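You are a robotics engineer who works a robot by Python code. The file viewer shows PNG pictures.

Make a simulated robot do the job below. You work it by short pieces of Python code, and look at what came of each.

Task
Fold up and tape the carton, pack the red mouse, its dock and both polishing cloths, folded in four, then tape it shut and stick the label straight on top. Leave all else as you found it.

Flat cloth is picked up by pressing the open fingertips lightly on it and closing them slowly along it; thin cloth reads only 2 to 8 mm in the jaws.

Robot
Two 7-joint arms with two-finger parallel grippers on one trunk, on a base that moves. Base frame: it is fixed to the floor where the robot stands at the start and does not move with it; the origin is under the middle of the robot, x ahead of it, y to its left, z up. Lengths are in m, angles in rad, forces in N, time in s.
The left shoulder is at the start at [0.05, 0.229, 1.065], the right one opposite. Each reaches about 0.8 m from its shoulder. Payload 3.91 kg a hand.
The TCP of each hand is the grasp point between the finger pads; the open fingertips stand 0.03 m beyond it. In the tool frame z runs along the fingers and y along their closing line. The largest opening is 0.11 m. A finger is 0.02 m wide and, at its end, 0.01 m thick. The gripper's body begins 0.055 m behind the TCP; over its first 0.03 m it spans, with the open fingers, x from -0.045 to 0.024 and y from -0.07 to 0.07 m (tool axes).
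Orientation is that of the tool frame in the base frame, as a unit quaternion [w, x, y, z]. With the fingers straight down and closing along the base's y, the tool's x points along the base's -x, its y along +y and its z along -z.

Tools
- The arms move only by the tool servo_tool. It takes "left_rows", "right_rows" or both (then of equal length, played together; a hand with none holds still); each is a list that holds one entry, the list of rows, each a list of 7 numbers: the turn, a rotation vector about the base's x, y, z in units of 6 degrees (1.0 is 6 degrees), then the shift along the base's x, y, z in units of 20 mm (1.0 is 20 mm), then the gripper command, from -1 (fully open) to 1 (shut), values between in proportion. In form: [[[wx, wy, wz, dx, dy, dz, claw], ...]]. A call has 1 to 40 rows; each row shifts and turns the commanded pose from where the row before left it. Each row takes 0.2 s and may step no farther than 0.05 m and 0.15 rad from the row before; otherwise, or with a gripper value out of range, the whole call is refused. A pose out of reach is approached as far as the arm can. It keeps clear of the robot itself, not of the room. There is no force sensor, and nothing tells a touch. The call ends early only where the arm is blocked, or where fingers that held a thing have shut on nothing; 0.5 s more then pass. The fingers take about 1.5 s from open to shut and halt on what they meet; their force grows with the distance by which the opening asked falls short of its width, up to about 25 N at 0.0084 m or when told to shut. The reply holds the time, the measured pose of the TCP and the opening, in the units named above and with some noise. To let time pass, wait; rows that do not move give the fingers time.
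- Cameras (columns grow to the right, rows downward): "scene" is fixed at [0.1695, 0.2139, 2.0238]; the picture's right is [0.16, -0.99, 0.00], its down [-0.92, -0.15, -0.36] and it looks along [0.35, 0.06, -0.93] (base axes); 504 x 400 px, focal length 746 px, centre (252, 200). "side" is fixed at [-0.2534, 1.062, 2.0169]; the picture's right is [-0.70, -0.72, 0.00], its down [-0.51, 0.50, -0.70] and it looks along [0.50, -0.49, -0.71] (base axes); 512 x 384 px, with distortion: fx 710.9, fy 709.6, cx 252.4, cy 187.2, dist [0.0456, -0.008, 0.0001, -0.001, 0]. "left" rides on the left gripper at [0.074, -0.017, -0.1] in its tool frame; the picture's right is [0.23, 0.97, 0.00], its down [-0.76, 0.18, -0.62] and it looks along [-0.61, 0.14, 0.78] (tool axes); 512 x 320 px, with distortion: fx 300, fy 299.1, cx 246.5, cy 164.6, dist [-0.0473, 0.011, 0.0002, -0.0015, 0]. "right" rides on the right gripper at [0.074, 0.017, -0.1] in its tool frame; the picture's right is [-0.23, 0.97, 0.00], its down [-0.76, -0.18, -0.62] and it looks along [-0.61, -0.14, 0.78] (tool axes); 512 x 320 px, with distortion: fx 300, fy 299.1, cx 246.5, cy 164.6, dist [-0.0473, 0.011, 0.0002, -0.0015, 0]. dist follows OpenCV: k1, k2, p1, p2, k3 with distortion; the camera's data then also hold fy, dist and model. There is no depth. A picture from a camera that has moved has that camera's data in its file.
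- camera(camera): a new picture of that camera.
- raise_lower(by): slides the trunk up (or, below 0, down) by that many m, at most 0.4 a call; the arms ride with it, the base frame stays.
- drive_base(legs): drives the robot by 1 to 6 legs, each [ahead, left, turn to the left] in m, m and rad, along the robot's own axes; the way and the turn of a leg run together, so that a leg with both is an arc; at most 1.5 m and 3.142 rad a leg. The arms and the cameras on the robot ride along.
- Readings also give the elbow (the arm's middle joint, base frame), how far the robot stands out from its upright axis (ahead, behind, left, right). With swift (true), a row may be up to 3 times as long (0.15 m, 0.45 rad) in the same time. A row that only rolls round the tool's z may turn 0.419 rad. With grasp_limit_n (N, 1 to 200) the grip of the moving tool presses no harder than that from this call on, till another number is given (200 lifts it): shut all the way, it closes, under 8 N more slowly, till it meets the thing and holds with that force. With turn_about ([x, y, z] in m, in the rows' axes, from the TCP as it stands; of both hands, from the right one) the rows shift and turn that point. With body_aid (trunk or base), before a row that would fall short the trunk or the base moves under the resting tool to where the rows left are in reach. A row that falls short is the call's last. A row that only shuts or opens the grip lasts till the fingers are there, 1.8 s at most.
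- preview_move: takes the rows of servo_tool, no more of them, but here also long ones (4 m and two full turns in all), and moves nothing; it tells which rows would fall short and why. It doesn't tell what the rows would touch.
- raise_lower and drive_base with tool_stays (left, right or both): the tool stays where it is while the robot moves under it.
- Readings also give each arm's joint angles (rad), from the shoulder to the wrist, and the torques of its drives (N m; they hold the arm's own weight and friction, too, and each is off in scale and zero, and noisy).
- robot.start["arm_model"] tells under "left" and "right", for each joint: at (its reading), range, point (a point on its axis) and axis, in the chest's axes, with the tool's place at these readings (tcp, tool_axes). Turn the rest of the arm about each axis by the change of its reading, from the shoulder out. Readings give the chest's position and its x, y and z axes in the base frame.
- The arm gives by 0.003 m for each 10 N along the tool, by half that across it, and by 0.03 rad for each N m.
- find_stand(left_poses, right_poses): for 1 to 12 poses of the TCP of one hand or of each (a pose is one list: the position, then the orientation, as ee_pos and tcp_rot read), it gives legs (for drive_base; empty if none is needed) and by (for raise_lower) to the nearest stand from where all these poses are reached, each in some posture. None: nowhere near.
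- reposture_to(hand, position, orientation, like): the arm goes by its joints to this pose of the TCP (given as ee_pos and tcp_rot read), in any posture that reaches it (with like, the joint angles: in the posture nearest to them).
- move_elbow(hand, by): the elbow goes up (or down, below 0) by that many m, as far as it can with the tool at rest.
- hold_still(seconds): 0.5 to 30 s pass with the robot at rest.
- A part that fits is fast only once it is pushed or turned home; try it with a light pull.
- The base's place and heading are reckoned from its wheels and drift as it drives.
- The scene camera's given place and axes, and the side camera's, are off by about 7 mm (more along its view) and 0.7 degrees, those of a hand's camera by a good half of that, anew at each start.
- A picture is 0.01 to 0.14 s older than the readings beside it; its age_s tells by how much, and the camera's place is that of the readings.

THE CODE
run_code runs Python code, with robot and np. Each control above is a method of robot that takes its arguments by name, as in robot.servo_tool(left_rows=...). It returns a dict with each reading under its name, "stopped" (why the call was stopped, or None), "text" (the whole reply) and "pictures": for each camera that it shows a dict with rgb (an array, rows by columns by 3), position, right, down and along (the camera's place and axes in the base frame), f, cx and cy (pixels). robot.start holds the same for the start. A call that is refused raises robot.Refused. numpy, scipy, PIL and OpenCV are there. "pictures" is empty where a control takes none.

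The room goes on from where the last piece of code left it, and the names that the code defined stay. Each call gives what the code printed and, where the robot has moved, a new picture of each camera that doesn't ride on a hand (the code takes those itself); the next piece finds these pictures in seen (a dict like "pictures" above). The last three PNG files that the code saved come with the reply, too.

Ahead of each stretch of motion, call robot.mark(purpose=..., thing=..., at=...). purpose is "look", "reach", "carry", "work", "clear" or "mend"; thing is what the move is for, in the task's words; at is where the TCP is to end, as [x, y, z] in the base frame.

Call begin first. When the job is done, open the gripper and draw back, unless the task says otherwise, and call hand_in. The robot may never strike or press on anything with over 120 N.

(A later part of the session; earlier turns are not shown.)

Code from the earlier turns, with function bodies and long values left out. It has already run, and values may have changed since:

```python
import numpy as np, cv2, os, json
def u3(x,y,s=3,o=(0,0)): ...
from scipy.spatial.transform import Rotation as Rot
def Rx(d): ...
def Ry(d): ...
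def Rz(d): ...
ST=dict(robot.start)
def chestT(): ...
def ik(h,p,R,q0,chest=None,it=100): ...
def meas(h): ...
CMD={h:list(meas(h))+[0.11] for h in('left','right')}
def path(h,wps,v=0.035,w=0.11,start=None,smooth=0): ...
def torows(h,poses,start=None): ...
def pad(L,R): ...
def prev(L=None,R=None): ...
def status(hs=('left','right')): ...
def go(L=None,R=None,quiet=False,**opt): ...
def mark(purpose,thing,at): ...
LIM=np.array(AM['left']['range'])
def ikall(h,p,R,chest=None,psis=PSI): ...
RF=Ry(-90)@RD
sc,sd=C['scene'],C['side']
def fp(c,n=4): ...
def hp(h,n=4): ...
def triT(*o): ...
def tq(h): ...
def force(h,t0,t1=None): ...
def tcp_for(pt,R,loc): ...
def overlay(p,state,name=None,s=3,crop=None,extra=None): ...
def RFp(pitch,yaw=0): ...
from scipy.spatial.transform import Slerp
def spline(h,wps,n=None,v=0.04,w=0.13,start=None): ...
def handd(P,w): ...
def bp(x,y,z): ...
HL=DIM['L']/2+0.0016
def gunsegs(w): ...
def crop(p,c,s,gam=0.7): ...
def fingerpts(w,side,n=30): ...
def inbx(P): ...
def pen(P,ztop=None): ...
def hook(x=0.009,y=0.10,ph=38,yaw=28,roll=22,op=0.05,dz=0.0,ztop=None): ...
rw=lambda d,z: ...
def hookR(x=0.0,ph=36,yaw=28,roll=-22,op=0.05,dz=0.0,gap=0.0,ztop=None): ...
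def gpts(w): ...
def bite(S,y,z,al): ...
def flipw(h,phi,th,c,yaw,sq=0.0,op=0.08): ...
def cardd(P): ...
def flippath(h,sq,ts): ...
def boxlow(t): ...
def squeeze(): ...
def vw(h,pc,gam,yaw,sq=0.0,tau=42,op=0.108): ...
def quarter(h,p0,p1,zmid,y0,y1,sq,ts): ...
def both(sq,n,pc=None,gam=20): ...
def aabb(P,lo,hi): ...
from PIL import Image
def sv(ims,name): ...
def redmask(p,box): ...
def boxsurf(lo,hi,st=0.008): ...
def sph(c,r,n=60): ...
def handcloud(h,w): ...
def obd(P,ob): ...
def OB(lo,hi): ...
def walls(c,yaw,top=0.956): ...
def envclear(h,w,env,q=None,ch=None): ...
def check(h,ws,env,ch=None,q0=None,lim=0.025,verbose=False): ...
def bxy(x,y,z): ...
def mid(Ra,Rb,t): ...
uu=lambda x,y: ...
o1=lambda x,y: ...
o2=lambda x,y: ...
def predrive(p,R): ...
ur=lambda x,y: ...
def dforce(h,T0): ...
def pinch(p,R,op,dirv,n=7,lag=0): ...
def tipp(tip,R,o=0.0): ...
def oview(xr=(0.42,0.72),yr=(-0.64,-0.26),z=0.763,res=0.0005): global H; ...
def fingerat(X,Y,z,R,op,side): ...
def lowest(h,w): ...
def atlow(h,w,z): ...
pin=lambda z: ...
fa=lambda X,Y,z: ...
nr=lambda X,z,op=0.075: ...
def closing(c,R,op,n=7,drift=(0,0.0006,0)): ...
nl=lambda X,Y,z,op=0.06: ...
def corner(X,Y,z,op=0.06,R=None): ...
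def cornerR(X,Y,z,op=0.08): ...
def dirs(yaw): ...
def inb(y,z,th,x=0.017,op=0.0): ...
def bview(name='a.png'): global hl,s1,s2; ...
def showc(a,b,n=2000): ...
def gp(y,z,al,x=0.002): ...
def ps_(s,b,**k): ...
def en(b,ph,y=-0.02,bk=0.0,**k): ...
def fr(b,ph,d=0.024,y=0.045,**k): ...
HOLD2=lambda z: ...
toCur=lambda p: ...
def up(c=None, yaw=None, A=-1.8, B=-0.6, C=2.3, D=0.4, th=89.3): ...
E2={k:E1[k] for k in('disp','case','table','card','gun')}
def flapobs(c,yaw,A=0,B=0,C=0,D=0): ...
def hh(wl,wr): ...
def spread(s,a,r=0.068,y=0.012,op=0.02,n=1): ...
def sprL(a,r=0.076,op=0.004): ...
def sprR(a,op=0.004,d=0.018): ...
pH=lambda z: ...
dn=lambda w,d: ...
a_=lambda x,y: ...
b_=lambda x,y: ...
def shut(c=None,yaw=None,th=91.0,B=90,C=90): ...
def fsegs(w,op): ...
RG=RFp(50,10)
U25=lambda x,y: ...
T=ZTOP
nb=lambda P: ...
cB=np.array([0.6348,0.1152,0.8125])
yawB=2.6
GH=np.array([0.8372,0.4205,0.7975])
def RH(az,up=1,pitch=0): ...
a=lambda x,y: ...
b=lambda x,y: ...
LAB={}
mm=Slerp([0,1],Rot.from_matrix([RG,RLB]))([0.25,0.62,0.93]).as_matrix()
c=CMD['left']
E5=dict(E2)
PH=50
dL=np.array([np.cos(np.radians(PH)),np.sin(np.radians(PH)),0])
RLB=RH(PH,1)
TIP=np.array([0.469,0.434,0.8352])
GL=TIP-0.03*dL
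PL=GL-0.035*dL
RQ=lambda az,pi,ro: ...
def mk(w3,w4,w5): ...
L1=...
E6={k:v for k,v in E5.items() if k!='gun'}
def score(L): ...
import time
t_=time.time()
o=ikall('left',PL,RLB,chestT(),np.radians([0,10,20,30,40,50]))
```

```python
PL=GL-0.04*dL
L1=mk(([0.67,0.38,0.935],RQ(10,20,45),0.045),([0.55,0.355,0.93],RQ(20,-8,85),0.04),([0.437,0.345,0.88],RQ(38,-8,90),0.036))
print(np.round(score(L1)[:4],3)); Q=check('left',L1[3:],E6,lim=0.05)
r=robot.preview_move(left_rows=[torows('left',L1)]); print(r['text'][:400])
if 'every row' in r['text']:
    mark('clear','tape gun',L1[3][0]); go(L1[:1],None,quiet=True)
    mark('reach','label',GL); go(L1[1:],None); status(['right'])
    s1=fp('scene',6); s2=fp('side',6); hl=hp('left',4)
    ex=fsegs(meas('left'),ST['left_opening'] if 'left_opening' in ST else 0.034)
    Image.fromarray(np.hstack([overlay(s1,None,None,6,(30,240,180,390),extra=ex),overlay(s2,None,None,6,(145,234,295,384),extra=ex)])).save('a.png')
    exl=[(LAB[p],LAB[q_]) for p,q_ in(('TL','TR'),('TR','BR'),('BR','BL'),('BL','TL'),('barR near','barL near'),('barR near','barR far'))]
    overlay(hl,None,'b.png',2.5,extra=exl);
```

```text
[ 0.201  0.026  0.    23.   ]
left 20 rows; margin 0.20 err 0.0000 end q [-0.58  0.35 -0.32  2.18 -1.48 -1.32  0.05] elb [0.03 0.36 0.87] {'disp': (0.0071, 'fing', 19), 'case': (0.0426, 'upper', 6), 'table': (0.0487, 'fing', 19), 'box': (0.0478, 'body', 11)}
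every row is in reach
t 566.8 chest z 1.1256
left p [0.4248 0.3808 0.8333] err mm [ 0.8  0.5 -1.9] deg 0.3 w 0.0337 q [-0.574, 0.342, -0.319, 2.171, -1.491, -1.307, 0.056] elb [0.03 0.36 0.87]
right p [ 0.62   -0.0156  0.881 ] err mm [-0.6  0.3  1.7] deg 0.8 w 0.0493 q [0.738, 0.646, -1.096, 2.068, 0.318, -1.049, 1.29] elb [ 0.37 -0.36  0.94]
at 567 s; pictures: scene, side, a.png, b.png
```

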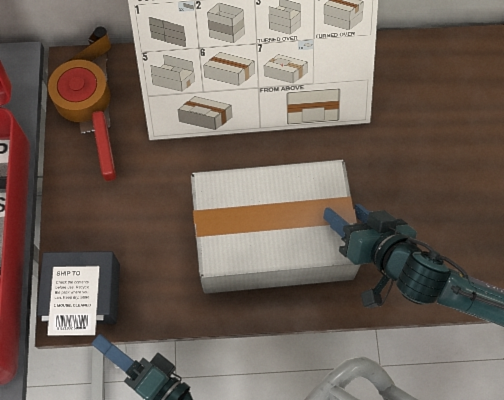

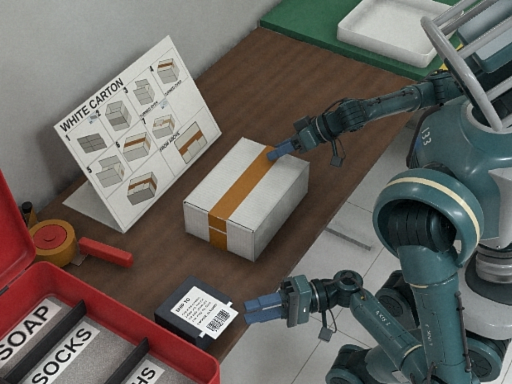

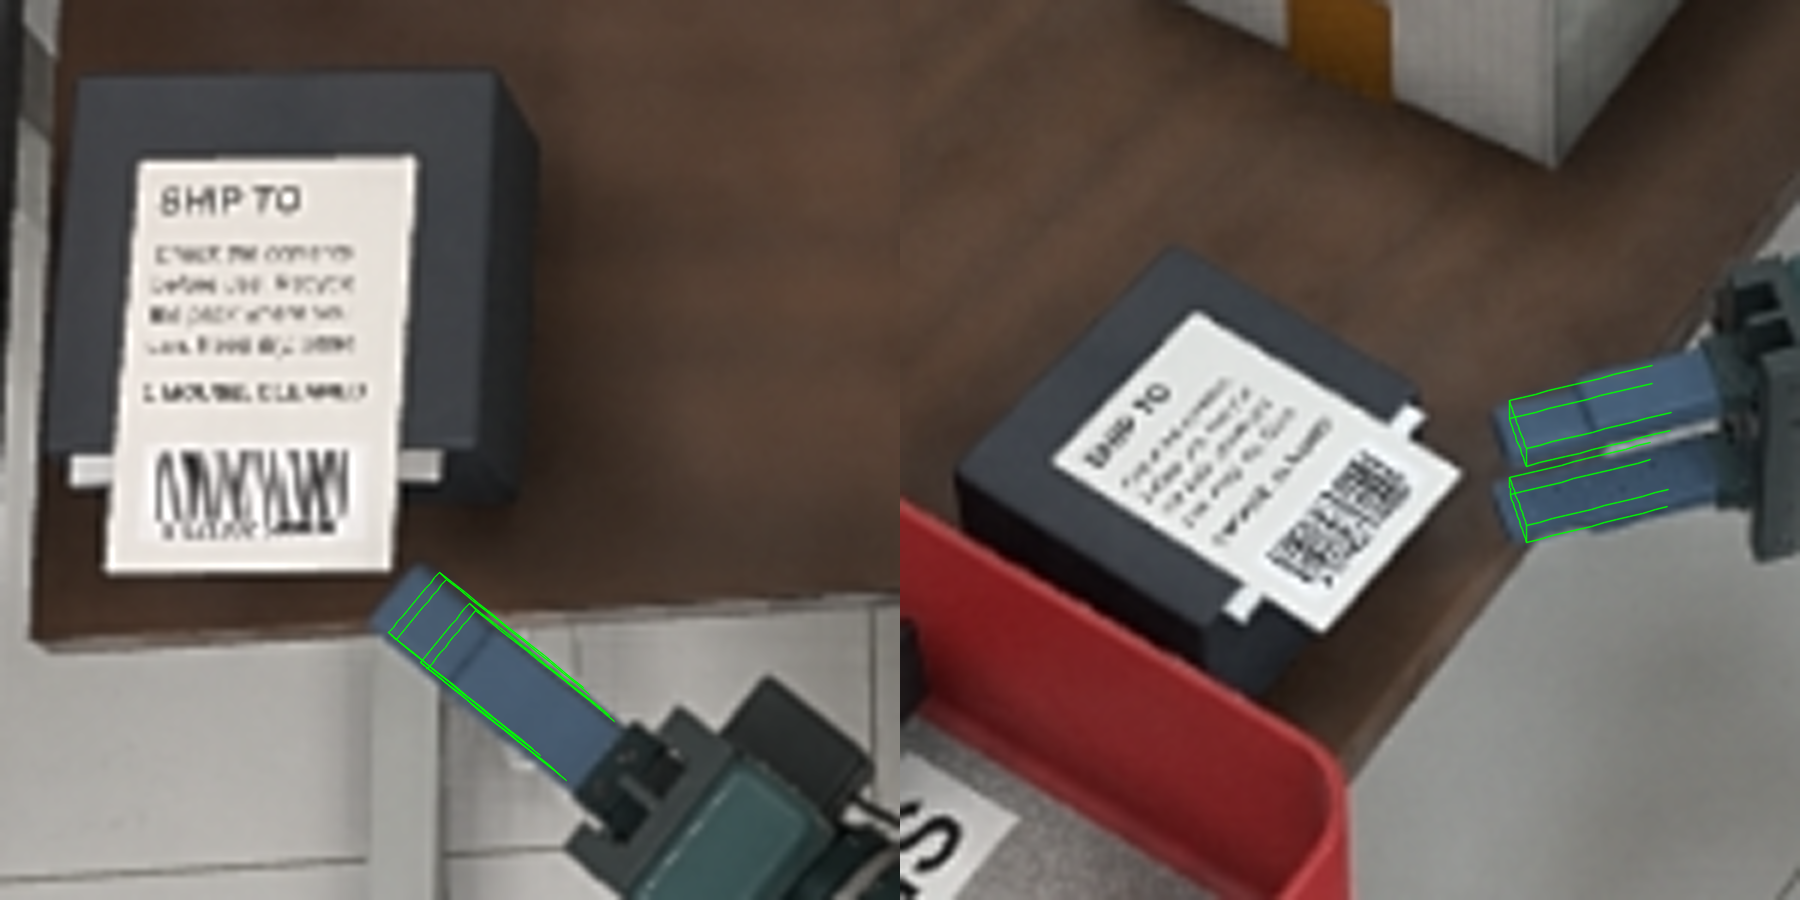

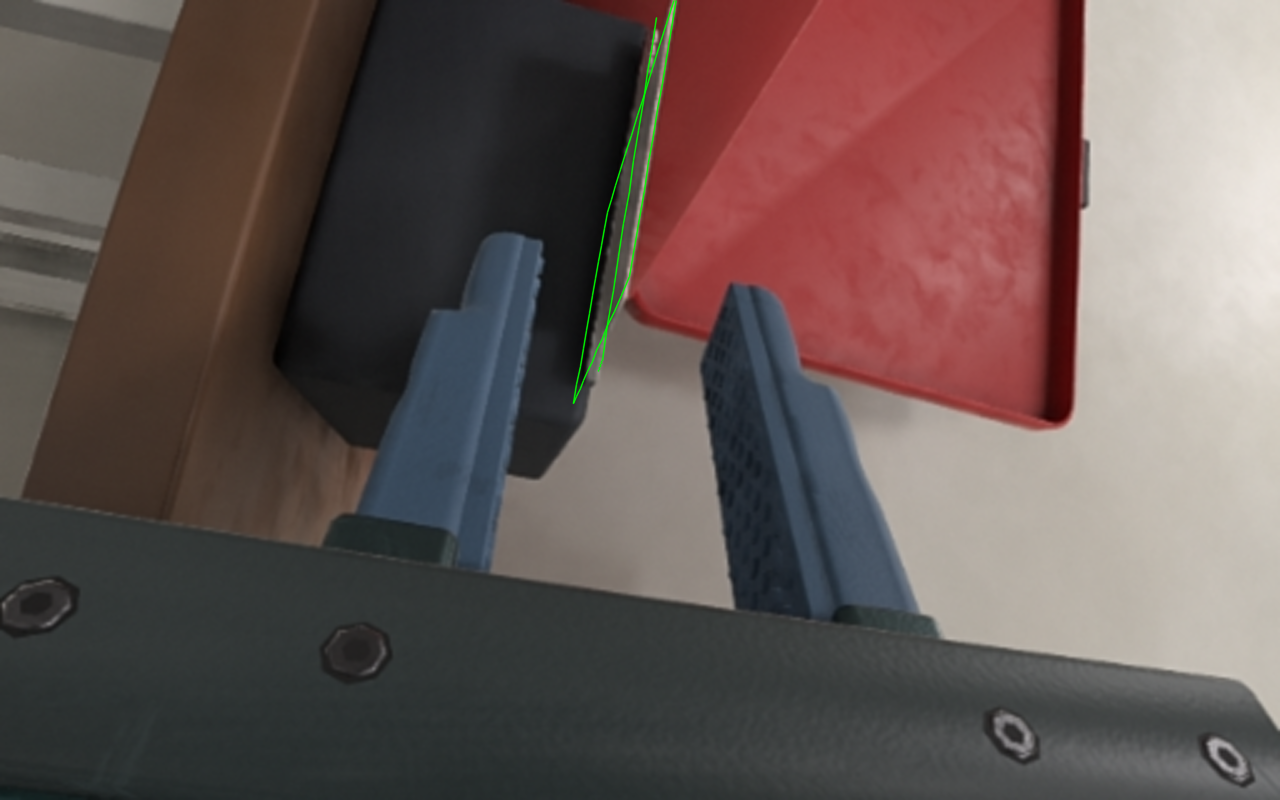

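```python
a=lambda x,y:u3(x,y,6,(30,240)); b=lambda x,y:u3(x-900,y,6,(145,234))
w=meas('left'); tipm=lambda x:w[0]+w[1]@[x,0.017+0.008,0.03]
oL=[]
for x,ua,ub in((-0.01,(419,565),(1492,410)),(0.01,(372,618),(1510,458))):
    p,e=triT((s1,a(*ua)),(s2,b(*ub))); oL.append(p-tipm(x)); print(np.round(p,4),np.round(e[0],4),np.round(p-tipm(x),4))
oL=np.mean(oL,0); oL[2]=0; print('offset',oL)
err=w[0]-CMD['left'][0]
GLc=GL-np.clip(oL,-0.007,0.007)-err; print(GLc)
L1=path('left',[(GLc,RLB,0.022,4)])
prev(L1,None); mark('reach','label',GLc); go(L1,None)
s1=fp('scene',4); s2=fp('side',4); hl=hp('left',3)
Image.fromarray(np.hstack([crop(s1,(30,270,130,370),8,0.9),crop(s2,(175,265,275,365),8,0.9)])).save('a.png'); overlay(hl,None,'b.png',2);
```

```text
[0.454  0.4029 0.859 ] 0.0003 [0.0024 0.0055 0.0006]
[0.4399 0.4149 0.8576] 0.0007 [ 0.0036  0.0046 -0.0008]
offset [0.003 0.005 0.   ]
[0.4459 0.4055 0.8371]
every row is in reach
t 568.8 chest z 1.1256
left p [0.4464 0.4055 0.8359] err mm [ 0.5  0.  -1.2] deg 0.3 w 0.0214 q [-0.524, 0.372, -0.248, 2.15, -1.395, -1.264, 0.024] elb [0.05 0.37 0.86]
at 569 s; pictures: scene, side, a.png, b.png
```

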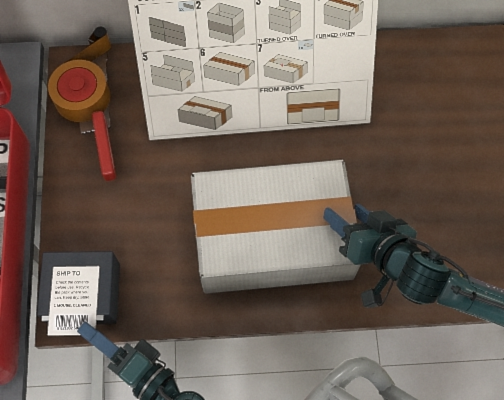

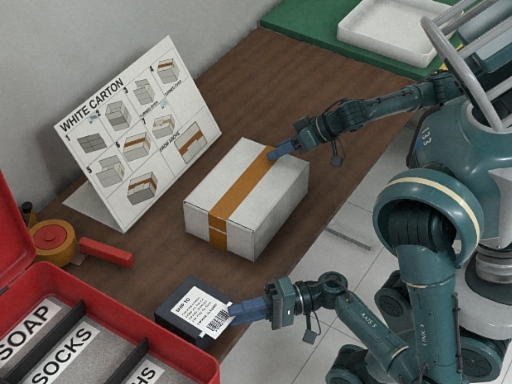

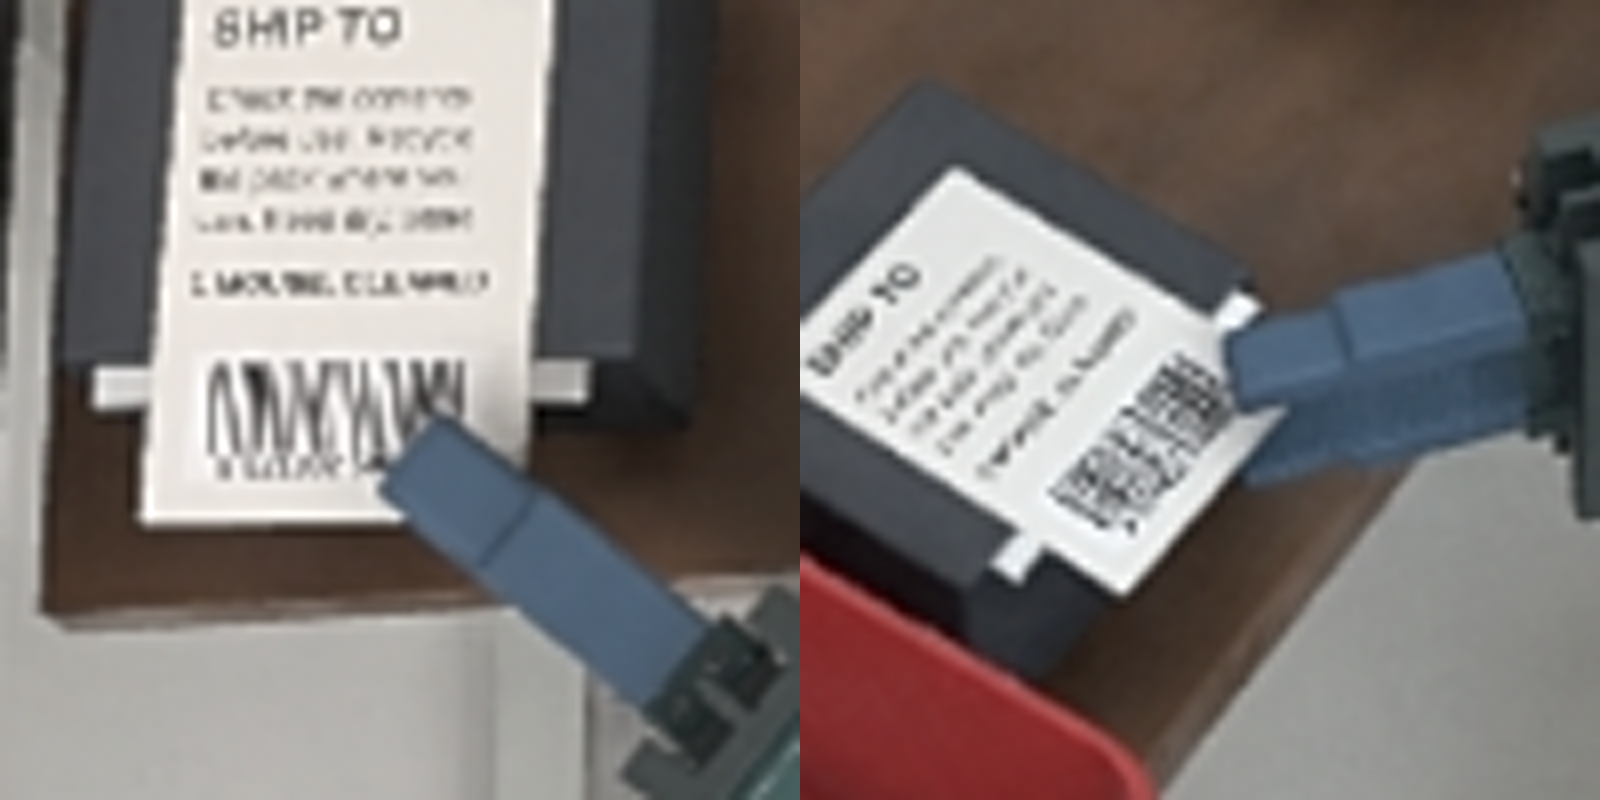

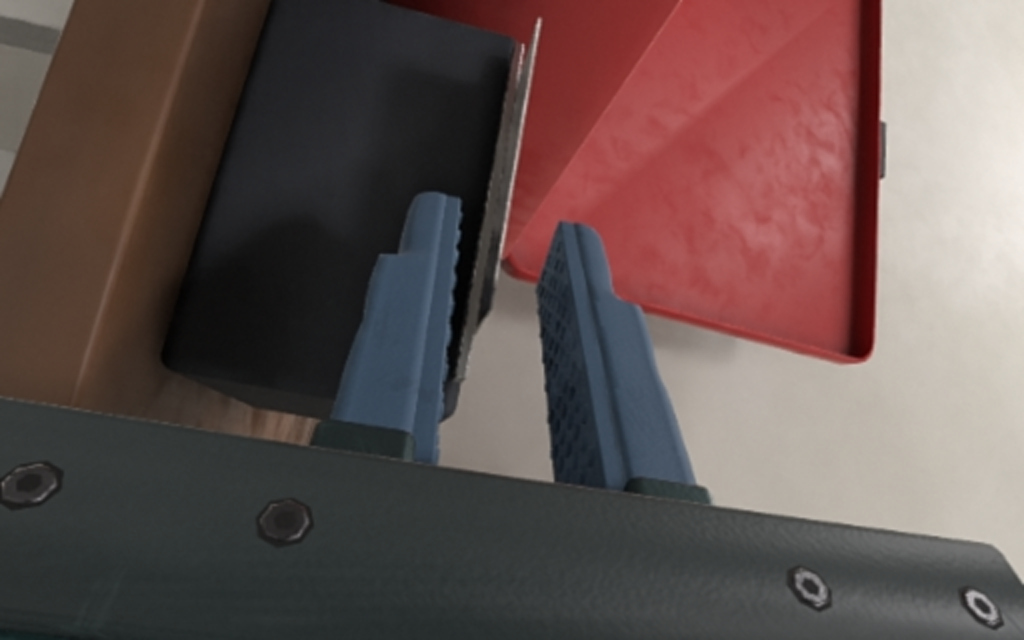

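```python
GLc=GLc-[0,0,0.0005]
go([(GLc,RLB,0.0)],None); t0=tq('left'); WL0=meas('left')
hl0=hp('left',2); s10=fp('scene',3)
mark('carry','label',GLc+[-0.015,0,0.008])
go(path('left',[(GLc+[-0.015,0.0005,0.008],RLB,0.0,4)]),None); print('F',np.round(force('left',t0),1))
s1=fp('scene',4); s2=fp('side',4); hl=hp('left',3)
Image.fromarray(np.hstack([crop(s10,(30,240,140,370),6,0.9),crop(s1,(30,240,140,370),6,0.9),crop(s2,(150,250,260,380),6,0.9)])).save('a.png'); Image.fromarray(np.vstack([overlay(hl0,None,None,2),overlay(hl,None,None,2)])).save('b.png')
```

```text
t 569.6 chest z 1.1256
left p [0.4464 0.4053 0.8358] err mm [ 0.4 -0.2 -0.8] deg 0.3 w 0.0002 q [-0.524, 0.37, -0.248, 2.15, -1.395, -1.264, 0.024] elb [0.05 0.37 0.86]
t 570.9 chest z 1.1256
left p [0.4306 0.4059 0.8437] err mm [-0.3 -0.1 -0.9] deg 0.3 w 0.0 q [-0.581, 0.382, -0.241, 2.203, -1.407, -1.272, 0.031] elb [0.03 0.37 0.87]
F [1.7 1.  0.7]
at 571 s; pictures: scene, side, a.png, b.png
```

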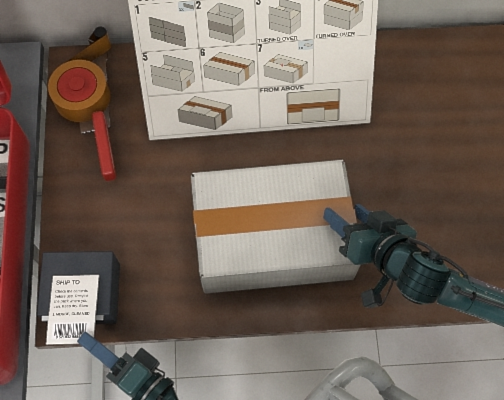

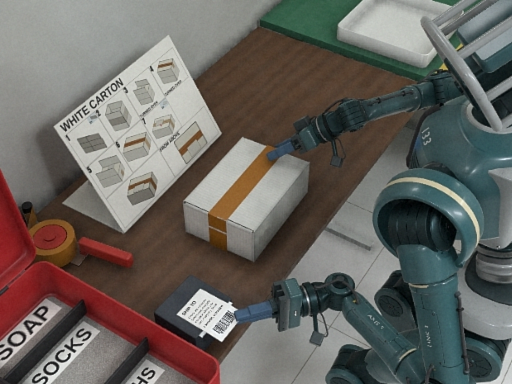

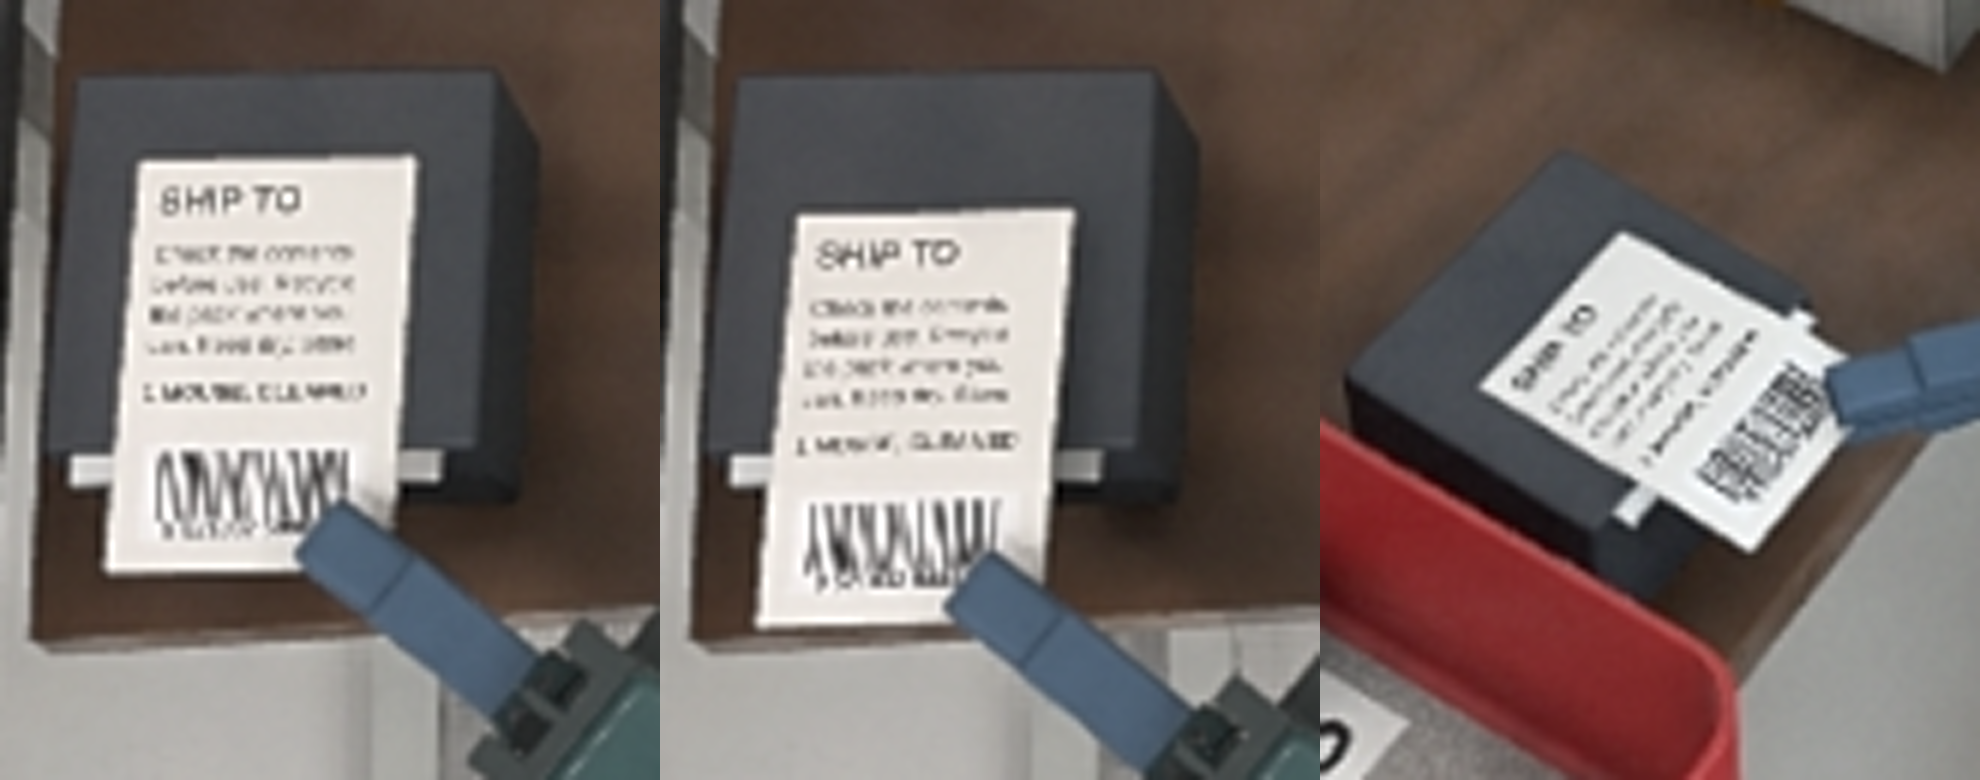

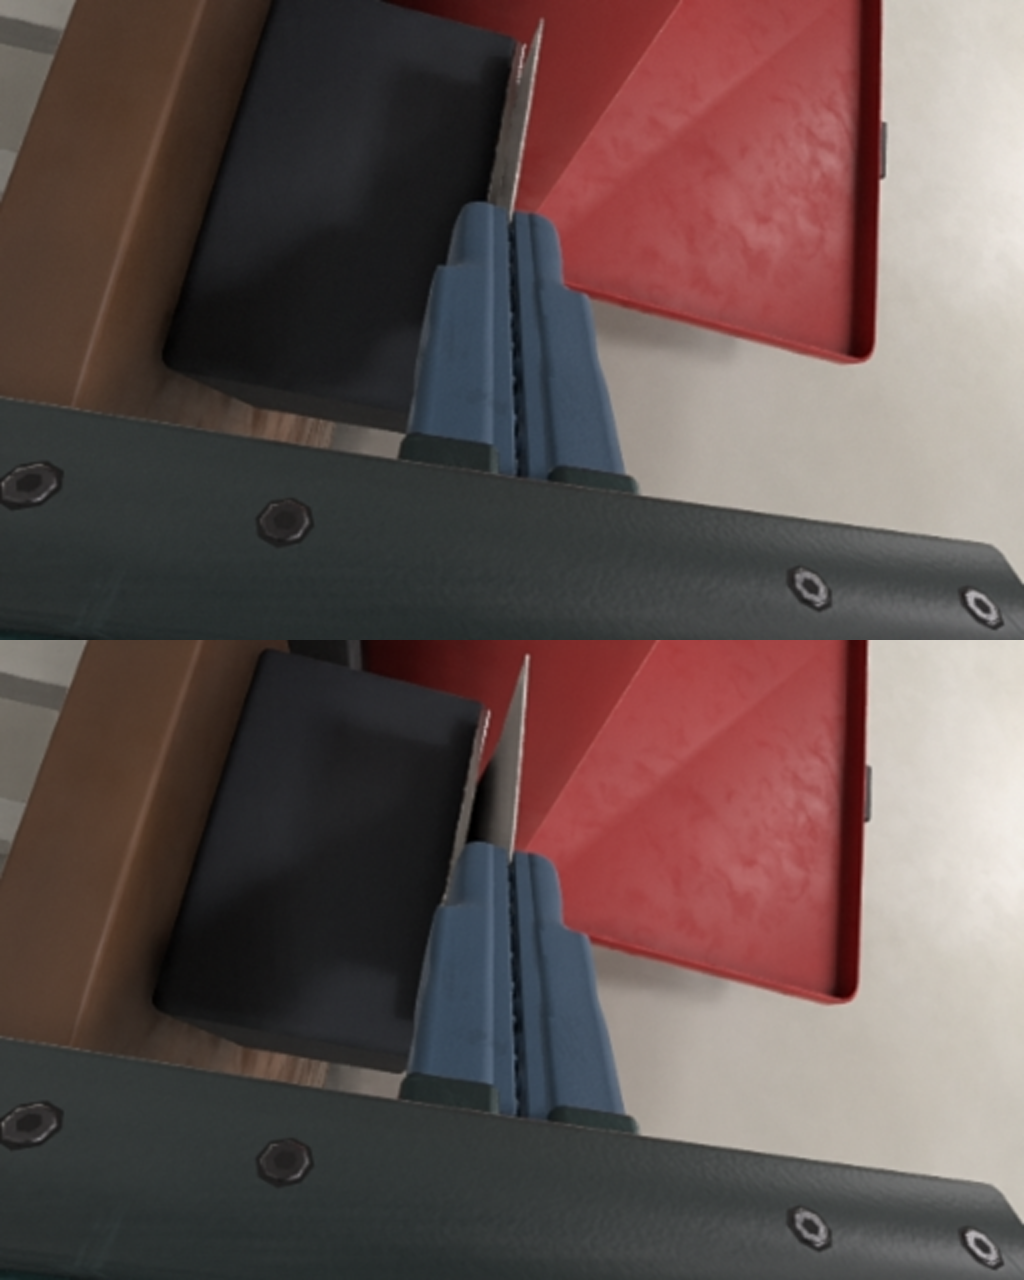

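```python
LT={k:(LAB[k]*[1,1,0]+[0,0,WL0[0][2]]-oL-WL0[0])@WL0[1] for k in('TL','TR','BR','BL')}   # corners in the tool frame
LC=np.mean(list(LT.values()),0); print({k:np.round(v,4) for k,v in LT.items()},LC)
def labpts(w,droop=0.0):
    P=np.array([LT['BR']*(1-u)*(1-v)+LT['TR']*u*(1-v)+LT['BL']*(1-u)*v+LT['TL']*u*v for u in np.linspace(0,1,6) for v in np.linspace(0,1,4)]); D=np.array([u*u for u in np.linspace(0,1,6) for v in range(4)])
    return P@w[1].T+w[0]-np.outer(D,[0,0,droop])
AZ=PH+(yawB-90-(-2.05)); print('azimuth',AZ)
def labpose(x,y,z,tx=0,ty=0,daz=0):
    """label centre (flat) at box x,y; held corner at height z; tx: far end down, ty: far long edge down"""
    R=Rz(yawB)@Rx(tx)@Ry(ty)@Rz(-yawB)@RH(AZ+daz,1); R0=RH(AZ+daz,1); tip=np.array([0,0,0.03])
    p0=bp(x,y,z)-R0@LC; t=p0+R0@tip; return (t-R@tip,R,0.0)
HOV=labpose(-0.046,0,0.925)
L1=spline('left',[([0.44,0.385,0.875],RH(40,1),0),([0.475,0.32,0.915],RH(12,1),0),([0.51,0.245,0.928],RH(-16,1),0),HOV],v=0.03,w=0.11)
Q=check('left',L1,E6,lim=0.03,verbose=True); prev(L1,None)
print([round(float(-pen(labpts(w,0.03))),3) for w in L1])
for az,pi in((30,90),(60,80),(90,80),(90,70),(0,85)):
    R=Rz(yawB)@RFp(pi,az); w=(tcp_for(bp(-0.046,-0.04,T),R,[0,0,0.03]),R,0); w2=(tcp_for(bp(-0.046,0.05,T),R,[0,0,0.03]),R,0)
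    print(az,pi,[np.round(o[o[:,1]==0][:,9],2) for o in(ikall('right',x[0],x[1],chestT(),np.radians([40,55,70,85])) for x in(w,w2))])
```

```text
{'TL': array([-0.0472,  0.0002,  0.1398]), 'TR': array([-0.0944,  0.0003,  0.0789]), 'BR': array([-0.0035,  0.    ,  0.0091]), 'BL': array([ 0.0438, -0.0001,  0.0692])} [-0.0253  0.0001  0.0742]
azimuth -35.35000000000001
0 [0.436 0.393 0.865] [-0.62  0.44 -0.25  2.29 -1.37 -1.21 -0.  ] m 0.22 e 0.0000 [0.03 0.39 0.88]
1 [0.442 0.38  0.879] [-0.64  0.49 -0.25  2.35 -1.34 -1.16 -0.02] m 0.16 e 0.0000 [0.03 0.4  0.89]
2 [0.449 0.367 0.891] [-0.65  0.55 -0.26  2.39 -1.3  -1.1  -0.03] m 0.12 e 0.0000 [0.03 0.42 0.9 ]
3 [0.457 0.353 0.9  ] [-0.65  0.6  -0.26  2.43 -1.26 -1.04 -0.04] m 0.09 e 0.0000 [0.03 0.43 0.91]
4 [0.465 0.338 0.908] [-0.65  0.66 -0.26  2.45 -1.22 -0.97 -0.04] m 0.06 e 0.0000 [0.04 0.45 0.92]
5 [0.473 0.324 0.914] [-0.63  0.72 -0.26  2.47 -1.18 -0.91 -0.04] m 0.05 e 0.0000 [0.05 0.46 0.92]
6 [0.481 0.308 0.918] [-0.61  0.77 -0.26  2.47 -1.14 -0.84 -0.03] m 0.04 e 0.0000 [0.06 0.47 0.93]
7 [0.488 0.293 0.922] [-0.58  0.82 -0.27  2.47 -1.1  -0.76 -0.02] m 0.04 e 0.0000 [0.07 0.49 0.94]
8 [0.495 0.277 0.925] [-0.54  0.87 -0.28  2.46 -1.06 -0.69 -0.01] m 0.05 e 0.0000 [0.08 0.5  0.94]
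9 [0.503 0.26  0.927] [-0.48  0.91 -0.3   2.45 -1.01 -0.6   0.  ] m 0.07 e 0.0000 [0.1  0.5  0.94]
10 [0.512 0.242 0.928] [-0.4   0.94 -0.34  2.42 -0.97 -0.52  0.  ] m 0.09 e 0.0000 [0.12 0.51 0.94]
11 [0.521 0.222 0.928] [-0.3   0.95 -0.41  2.38 -0.92 -0.43 -0.01] m 0.13 e 0.0000 [0.14 0.51 0.94]
12 [0.532 0.2   0.927] [-0.17  0.95 -0.49  2.33 -0.85 -0.34 -0.04] m 0.18 e 0.0000 [0.16 0.51 0.94]
13 [0.543 0.177 0.925] [-0.02  0.95 -0.59  2.27 -0.79 -0.25 -0.07] m 0.24 e 0.0000 [0.18 0.51 0.93]
left 14 rows; margin 0.04 err 0.0000 end q [-0.02  0.95 -0.59  2.27 -0.79 -0.25 -0.07] elb [0.18 0.51 0.93] {'disp': (0.0181, 'fing', 0), 'box': (0.0238, 'body', 13)}
every row is in reach
[0.136, 0.11, 0.083, 0.057, 0.031, 0.017, 0.021, 0.025, 0.029, 0.031, 0.031, 0.031, 0.03, 0.028]
30 90 [array([-0.09,  0.03,  0.17,  0.34]), array([0.02, 0.11, 0.19, 0.22])]
60 80 [array([0.03, 0.16, 0.33, 0.5 ]), array([0.11, 0.22, 0.32, 0.36])]
90 80 [array([0.03, 0.17, 0.33, 0.51]), array([0.12, 0.23, 0.32, 0.36])]
90 70 [array([0.17, 0.33, 0.5 , 0.69]), array([0.24, 0.36, 0.43, 0.47])]
0 85 [array([-0.08,  0.04,  0.18,  0.35]), array([0.03, 0.11, 0.21, 0.25])]
at 571 s; pictures: scene, side
```

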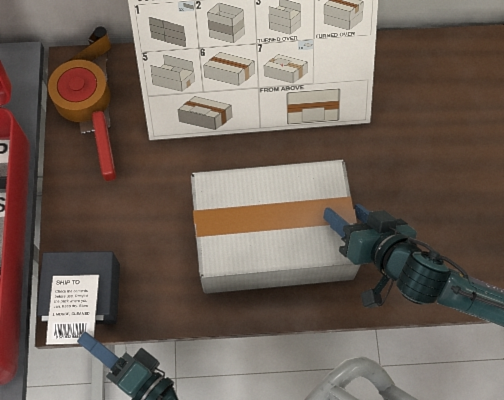

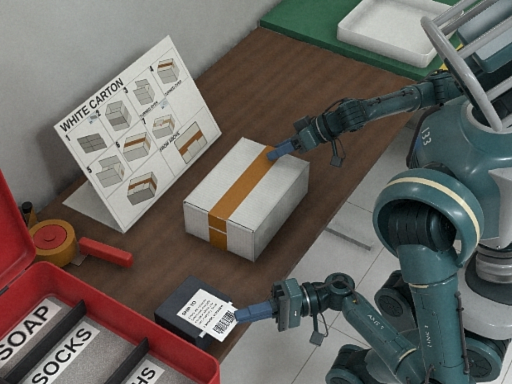

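```python
L1=spline('left',[([0.445,0.385,0.878],RH(41,1),0),([0.492,0.32,0.915],RH(14,1),0),([0.522,0.245,0.928],RH(-15,1),0),HOV],v=0.03,w=0.11)
Q=check('left',L1,E6,lim=0.03); print([round(float(-pen(labpts(w,0.03))),3) for w in L1])
mark('carry','label',HOV[0]); go(L1[:3],None)
s1=fp('scene',4); s2=fp('side',4); hl=hp('left',3)
w=meas('left'); C={k:w[0]+oL+w[1]@v for k,v in LT.items()}; exl=[(C[p],C[q_]) for p,q_ in(('TL','TR'),('TR','BR'),('BR','BL'),('BL','TL'))]
Image.fromarray(np.hstack([overlay(s1,None,None,6,(40,230,190,380),extra=exl),overlay(s2,None,None,6,(150,220,300,370),extra=exl)])).save('a.png'); overlay(hl,None,'b.png',2);
```

```text
left 14 rows; margin 0.07 err 0.0000 end q [-0.04  0.93 -0.58  2.27 -0.75 -0.24 -0.11] elb [0.18 0.51 0.93] {'disp': (0.0223, 'fing', 0), 'box': (0.0238, 'body', 13)}
[0.134, 0.106, 0.079, 0.052, 0.025, 0.019, 0.023, 0.026, 0.029, 0.031, 0.031, 0.031, 0.03, 0.028]
t 571.9 chest z 1.1263
left p [0.4612 0.3625 0.8946] err mm [-0.4 -0.5 -0.8] deg 0.1 w 0.0 q [-0.59, 0.536, -0.274, 2.386, -1.272, -1.103, -0.084] elb [0.04 0.42 0.89]
at 572 s; pictures: scene, side, a.png, b.png
```

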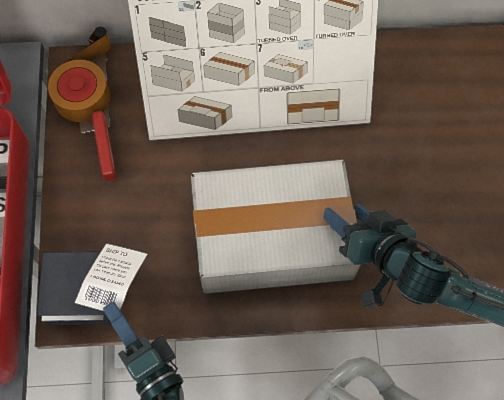

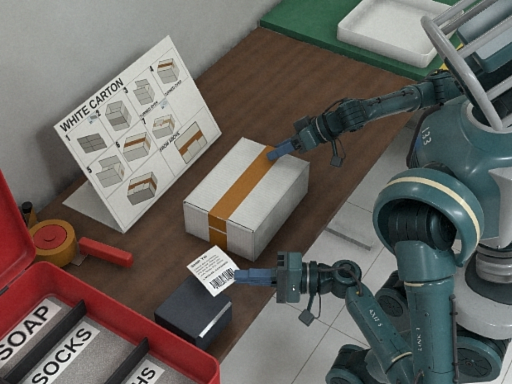

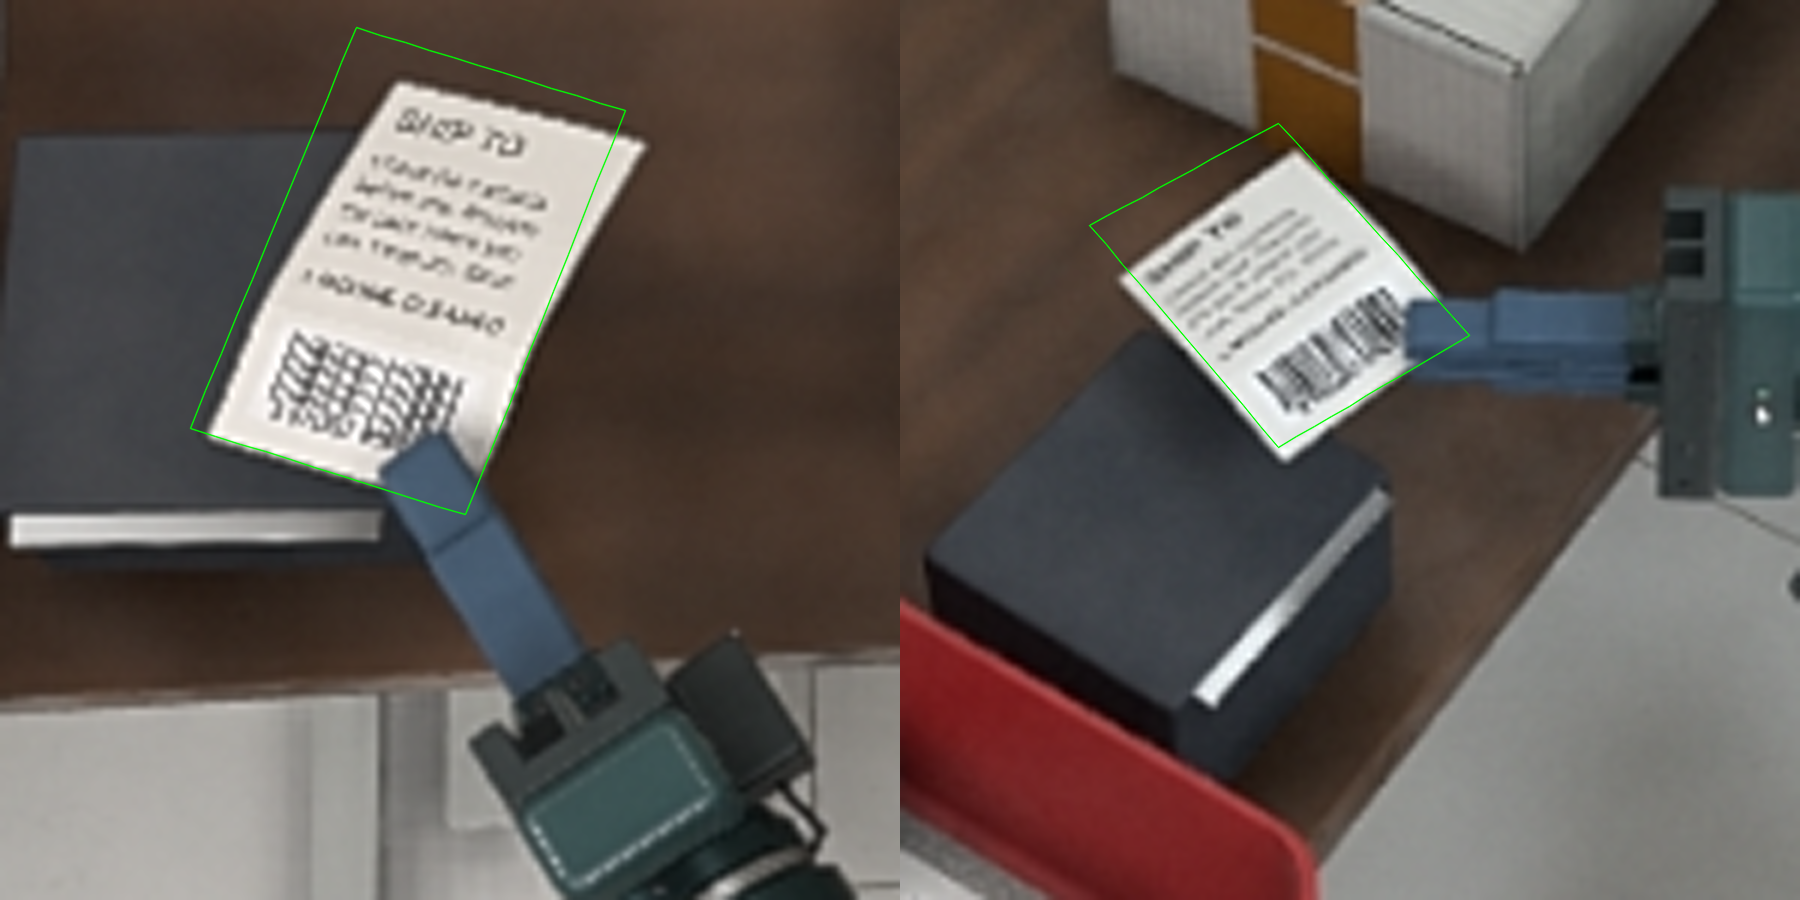

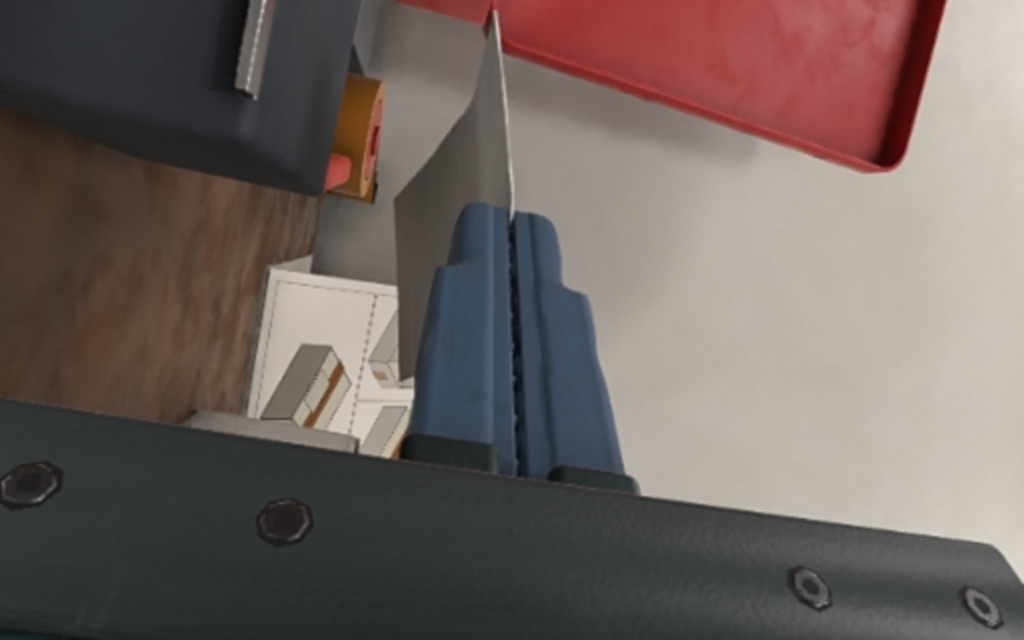

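```python
a=lambda x,y:u3(x,y,6,(40,230)); b=lambda x,y:u3(x-900,y,6,(150,220))
M={}
for k,ua,ub in(('TL',(398,81),(1118,279)),('TR',(647,144),(1297,150)),('BL',(207,436),(1285,462))):
    p,e=triT((s1,a(*ua)),(s2,b(*ub))); M[k]=p; print(k,np.round(p,4),np.round(e[0],4),'vs flat',np.round(p-C[k],4))
print('far edge az',np.degrees(np.arctan2(*(M['TL']-M['TR'])[1::-1])),'model',np.degrees(np.arctan2(*(C['TL']-C['TR'])[1::-1])))
print('left edge az',np.degrees(np.arctan2(*(M['TL']-M['BL'])[1::-1])),'model',np.degrees(np.arctan2(*(C['TL']-C['BL'])[1::-1])))
```

```text
TL [0.6026 0.3952 0.8629] 0.0 vs flat [-0.0054 -0.0056 -0.0318]
TR [0.5761 0.3248 0.8791] 0.0001 vs flat [-0.0048 -0.004  -0.0156]
BL [0.4998 0.4388 0.884 ] 0.0004 vs flat [-0.0003 -0.0023 -0.0106]
far edge az 69.40575940544353 model 69.47554608822597
left edge az -22.982784434035302 model -20.463883228204985
at 572 s; pictures: none, as the robot has not moved
```

```python
RP=Rz(yawB)@RFp(68,90); OPP=0.036
def press(y,z,x=-0.046,op=OPP): return (tcp_for(bp(x,y,z)-oR,RP,[0.01,0,0.03]),RP,op)
oR=np.array([-0.0015,0.005,0])
HOV=labpose(-0.046,0,0.922,ty=-4)
Lh=spline('left',[([0.492,0.32,0.918],RH(14,1),0),([0.522,0.245,0.93],Ry(-3)@RH(-15,1),0),HOV],v=0.03,w=0.10)
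c=CMD['right']
Rh=spline('right',[(c[0]+[0,-0.008,0.03],mid(c[1],RP,0.1),0.05),(c[0]*0.5+press(-0.085,T+0.06)[0]*0.5+[0,-0.01,0.02],mid(c[1],RP,0.55),0.043),press(-0.085,T+0.055)],n=len(Lh))
print(len(Lh),len(Rh),[round(float(max(pen(fingerpts(r,1)+oR),pen(fingerpts(r,-1)+oR))),3) for r in Rh])
Ql=check('left',Lh,E6,lim=0.03); Qr=check('right',Rh,E6,lim=0.03)
print('label-box',[round(float(-pen(labpts(w,0.033))),3) for w in Lh]); print('label-right hand',[round(float(handd(labpts(l,0.03),r)),3) for l,r in zip(Lh,pad(Lh,Rh)[1])])
r=robot.preview_move(left_rows=[torows('left',pad(Lh,Rh)[0])],right_rows=[torows('right',pad(Lh,Rh)[1])]); print(r['text'][:300])
if 'every row' in r['text']:
    mark('carry','label',HOV[0]); go(Lh,Rh)
    s1=fp('scene',8); s2=fp('side',8); hl=hp('left',3); hr=hp('right',3)
    tg=[bp(-0.046+i*0.038,j*0.057,T) for i,j in((1,1),(1,-1),(-1,-1),(-1,1))]; ex=list(zip(tg,tg[1:]+tg[:1]))
    Image.fromarray(np.hstack([overlay(s1,None,None,5,(180,140,380,320),extra=ex),overlay(s2,None,None,5,(170,105,350,285),extra=ex)])).save('a.png')
    Image.fromarray(np.vstack([overlay(hl,None,None,2),overlay(hr,None,None,2,extra=ex)[::-1,::-1]])).save('b.png')
```

```text
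12 12 [-0.011, -0.017, -0.022, -0.028, -0.033, -0.037, -0.041, -0.045, -0.048, -0.051, -0.053, -0.055]
left 12 rows; margin 0.07 err 0.0000 end q [-0.12  0.85 -0.5   2.23 -1.02 -0.16  0.04] elb [0.17 0.49 0.91] {'box': (0.0188, 'body', 11)}
right 12 rows; margin 0.43 err 0.0000 end q [ 1.38  0.47 -1.31  1.67  1.58 -1.41 -0.44] elb [ 0.47 -0.32  1.08] {'box': (0.016, 'fing', 0)}
label-box [0.054, 0.03, 0.018, 0.022, 0.026, 0.029, 0.032, 0.033, 0.032, 0.03, 0.026, 0.021]
label-right hand [0.276, 0.252, 0.226, 0.199, 0.174, 0.15, 0.128, 0.106, 0.085, 0.065, 0.049, 0.036]
every row is in reach
t 574.7 chest z 1.1256
left p [0.5428 0.1765 0.9192] err mm [-0.2 -0.2 -1. ] deg 0.2 w 0.0 q [-0.119, 0.845, -0.501, 2.232, -1.0, -0.162, 0.014] elb [0.17 0.49 0.91]
right p [0.5935 0.0217 0.9547] err mm [-0.8  0.4  1.1] deg 0.6 w 0.0376 q [1.361, 0.469, -1.283, 1.67, 1.573, -1.424, -0.44] elb [ 0.47 -0.31  1.07]
at 575 s; pictures: scene, side, a.png, b.png
```

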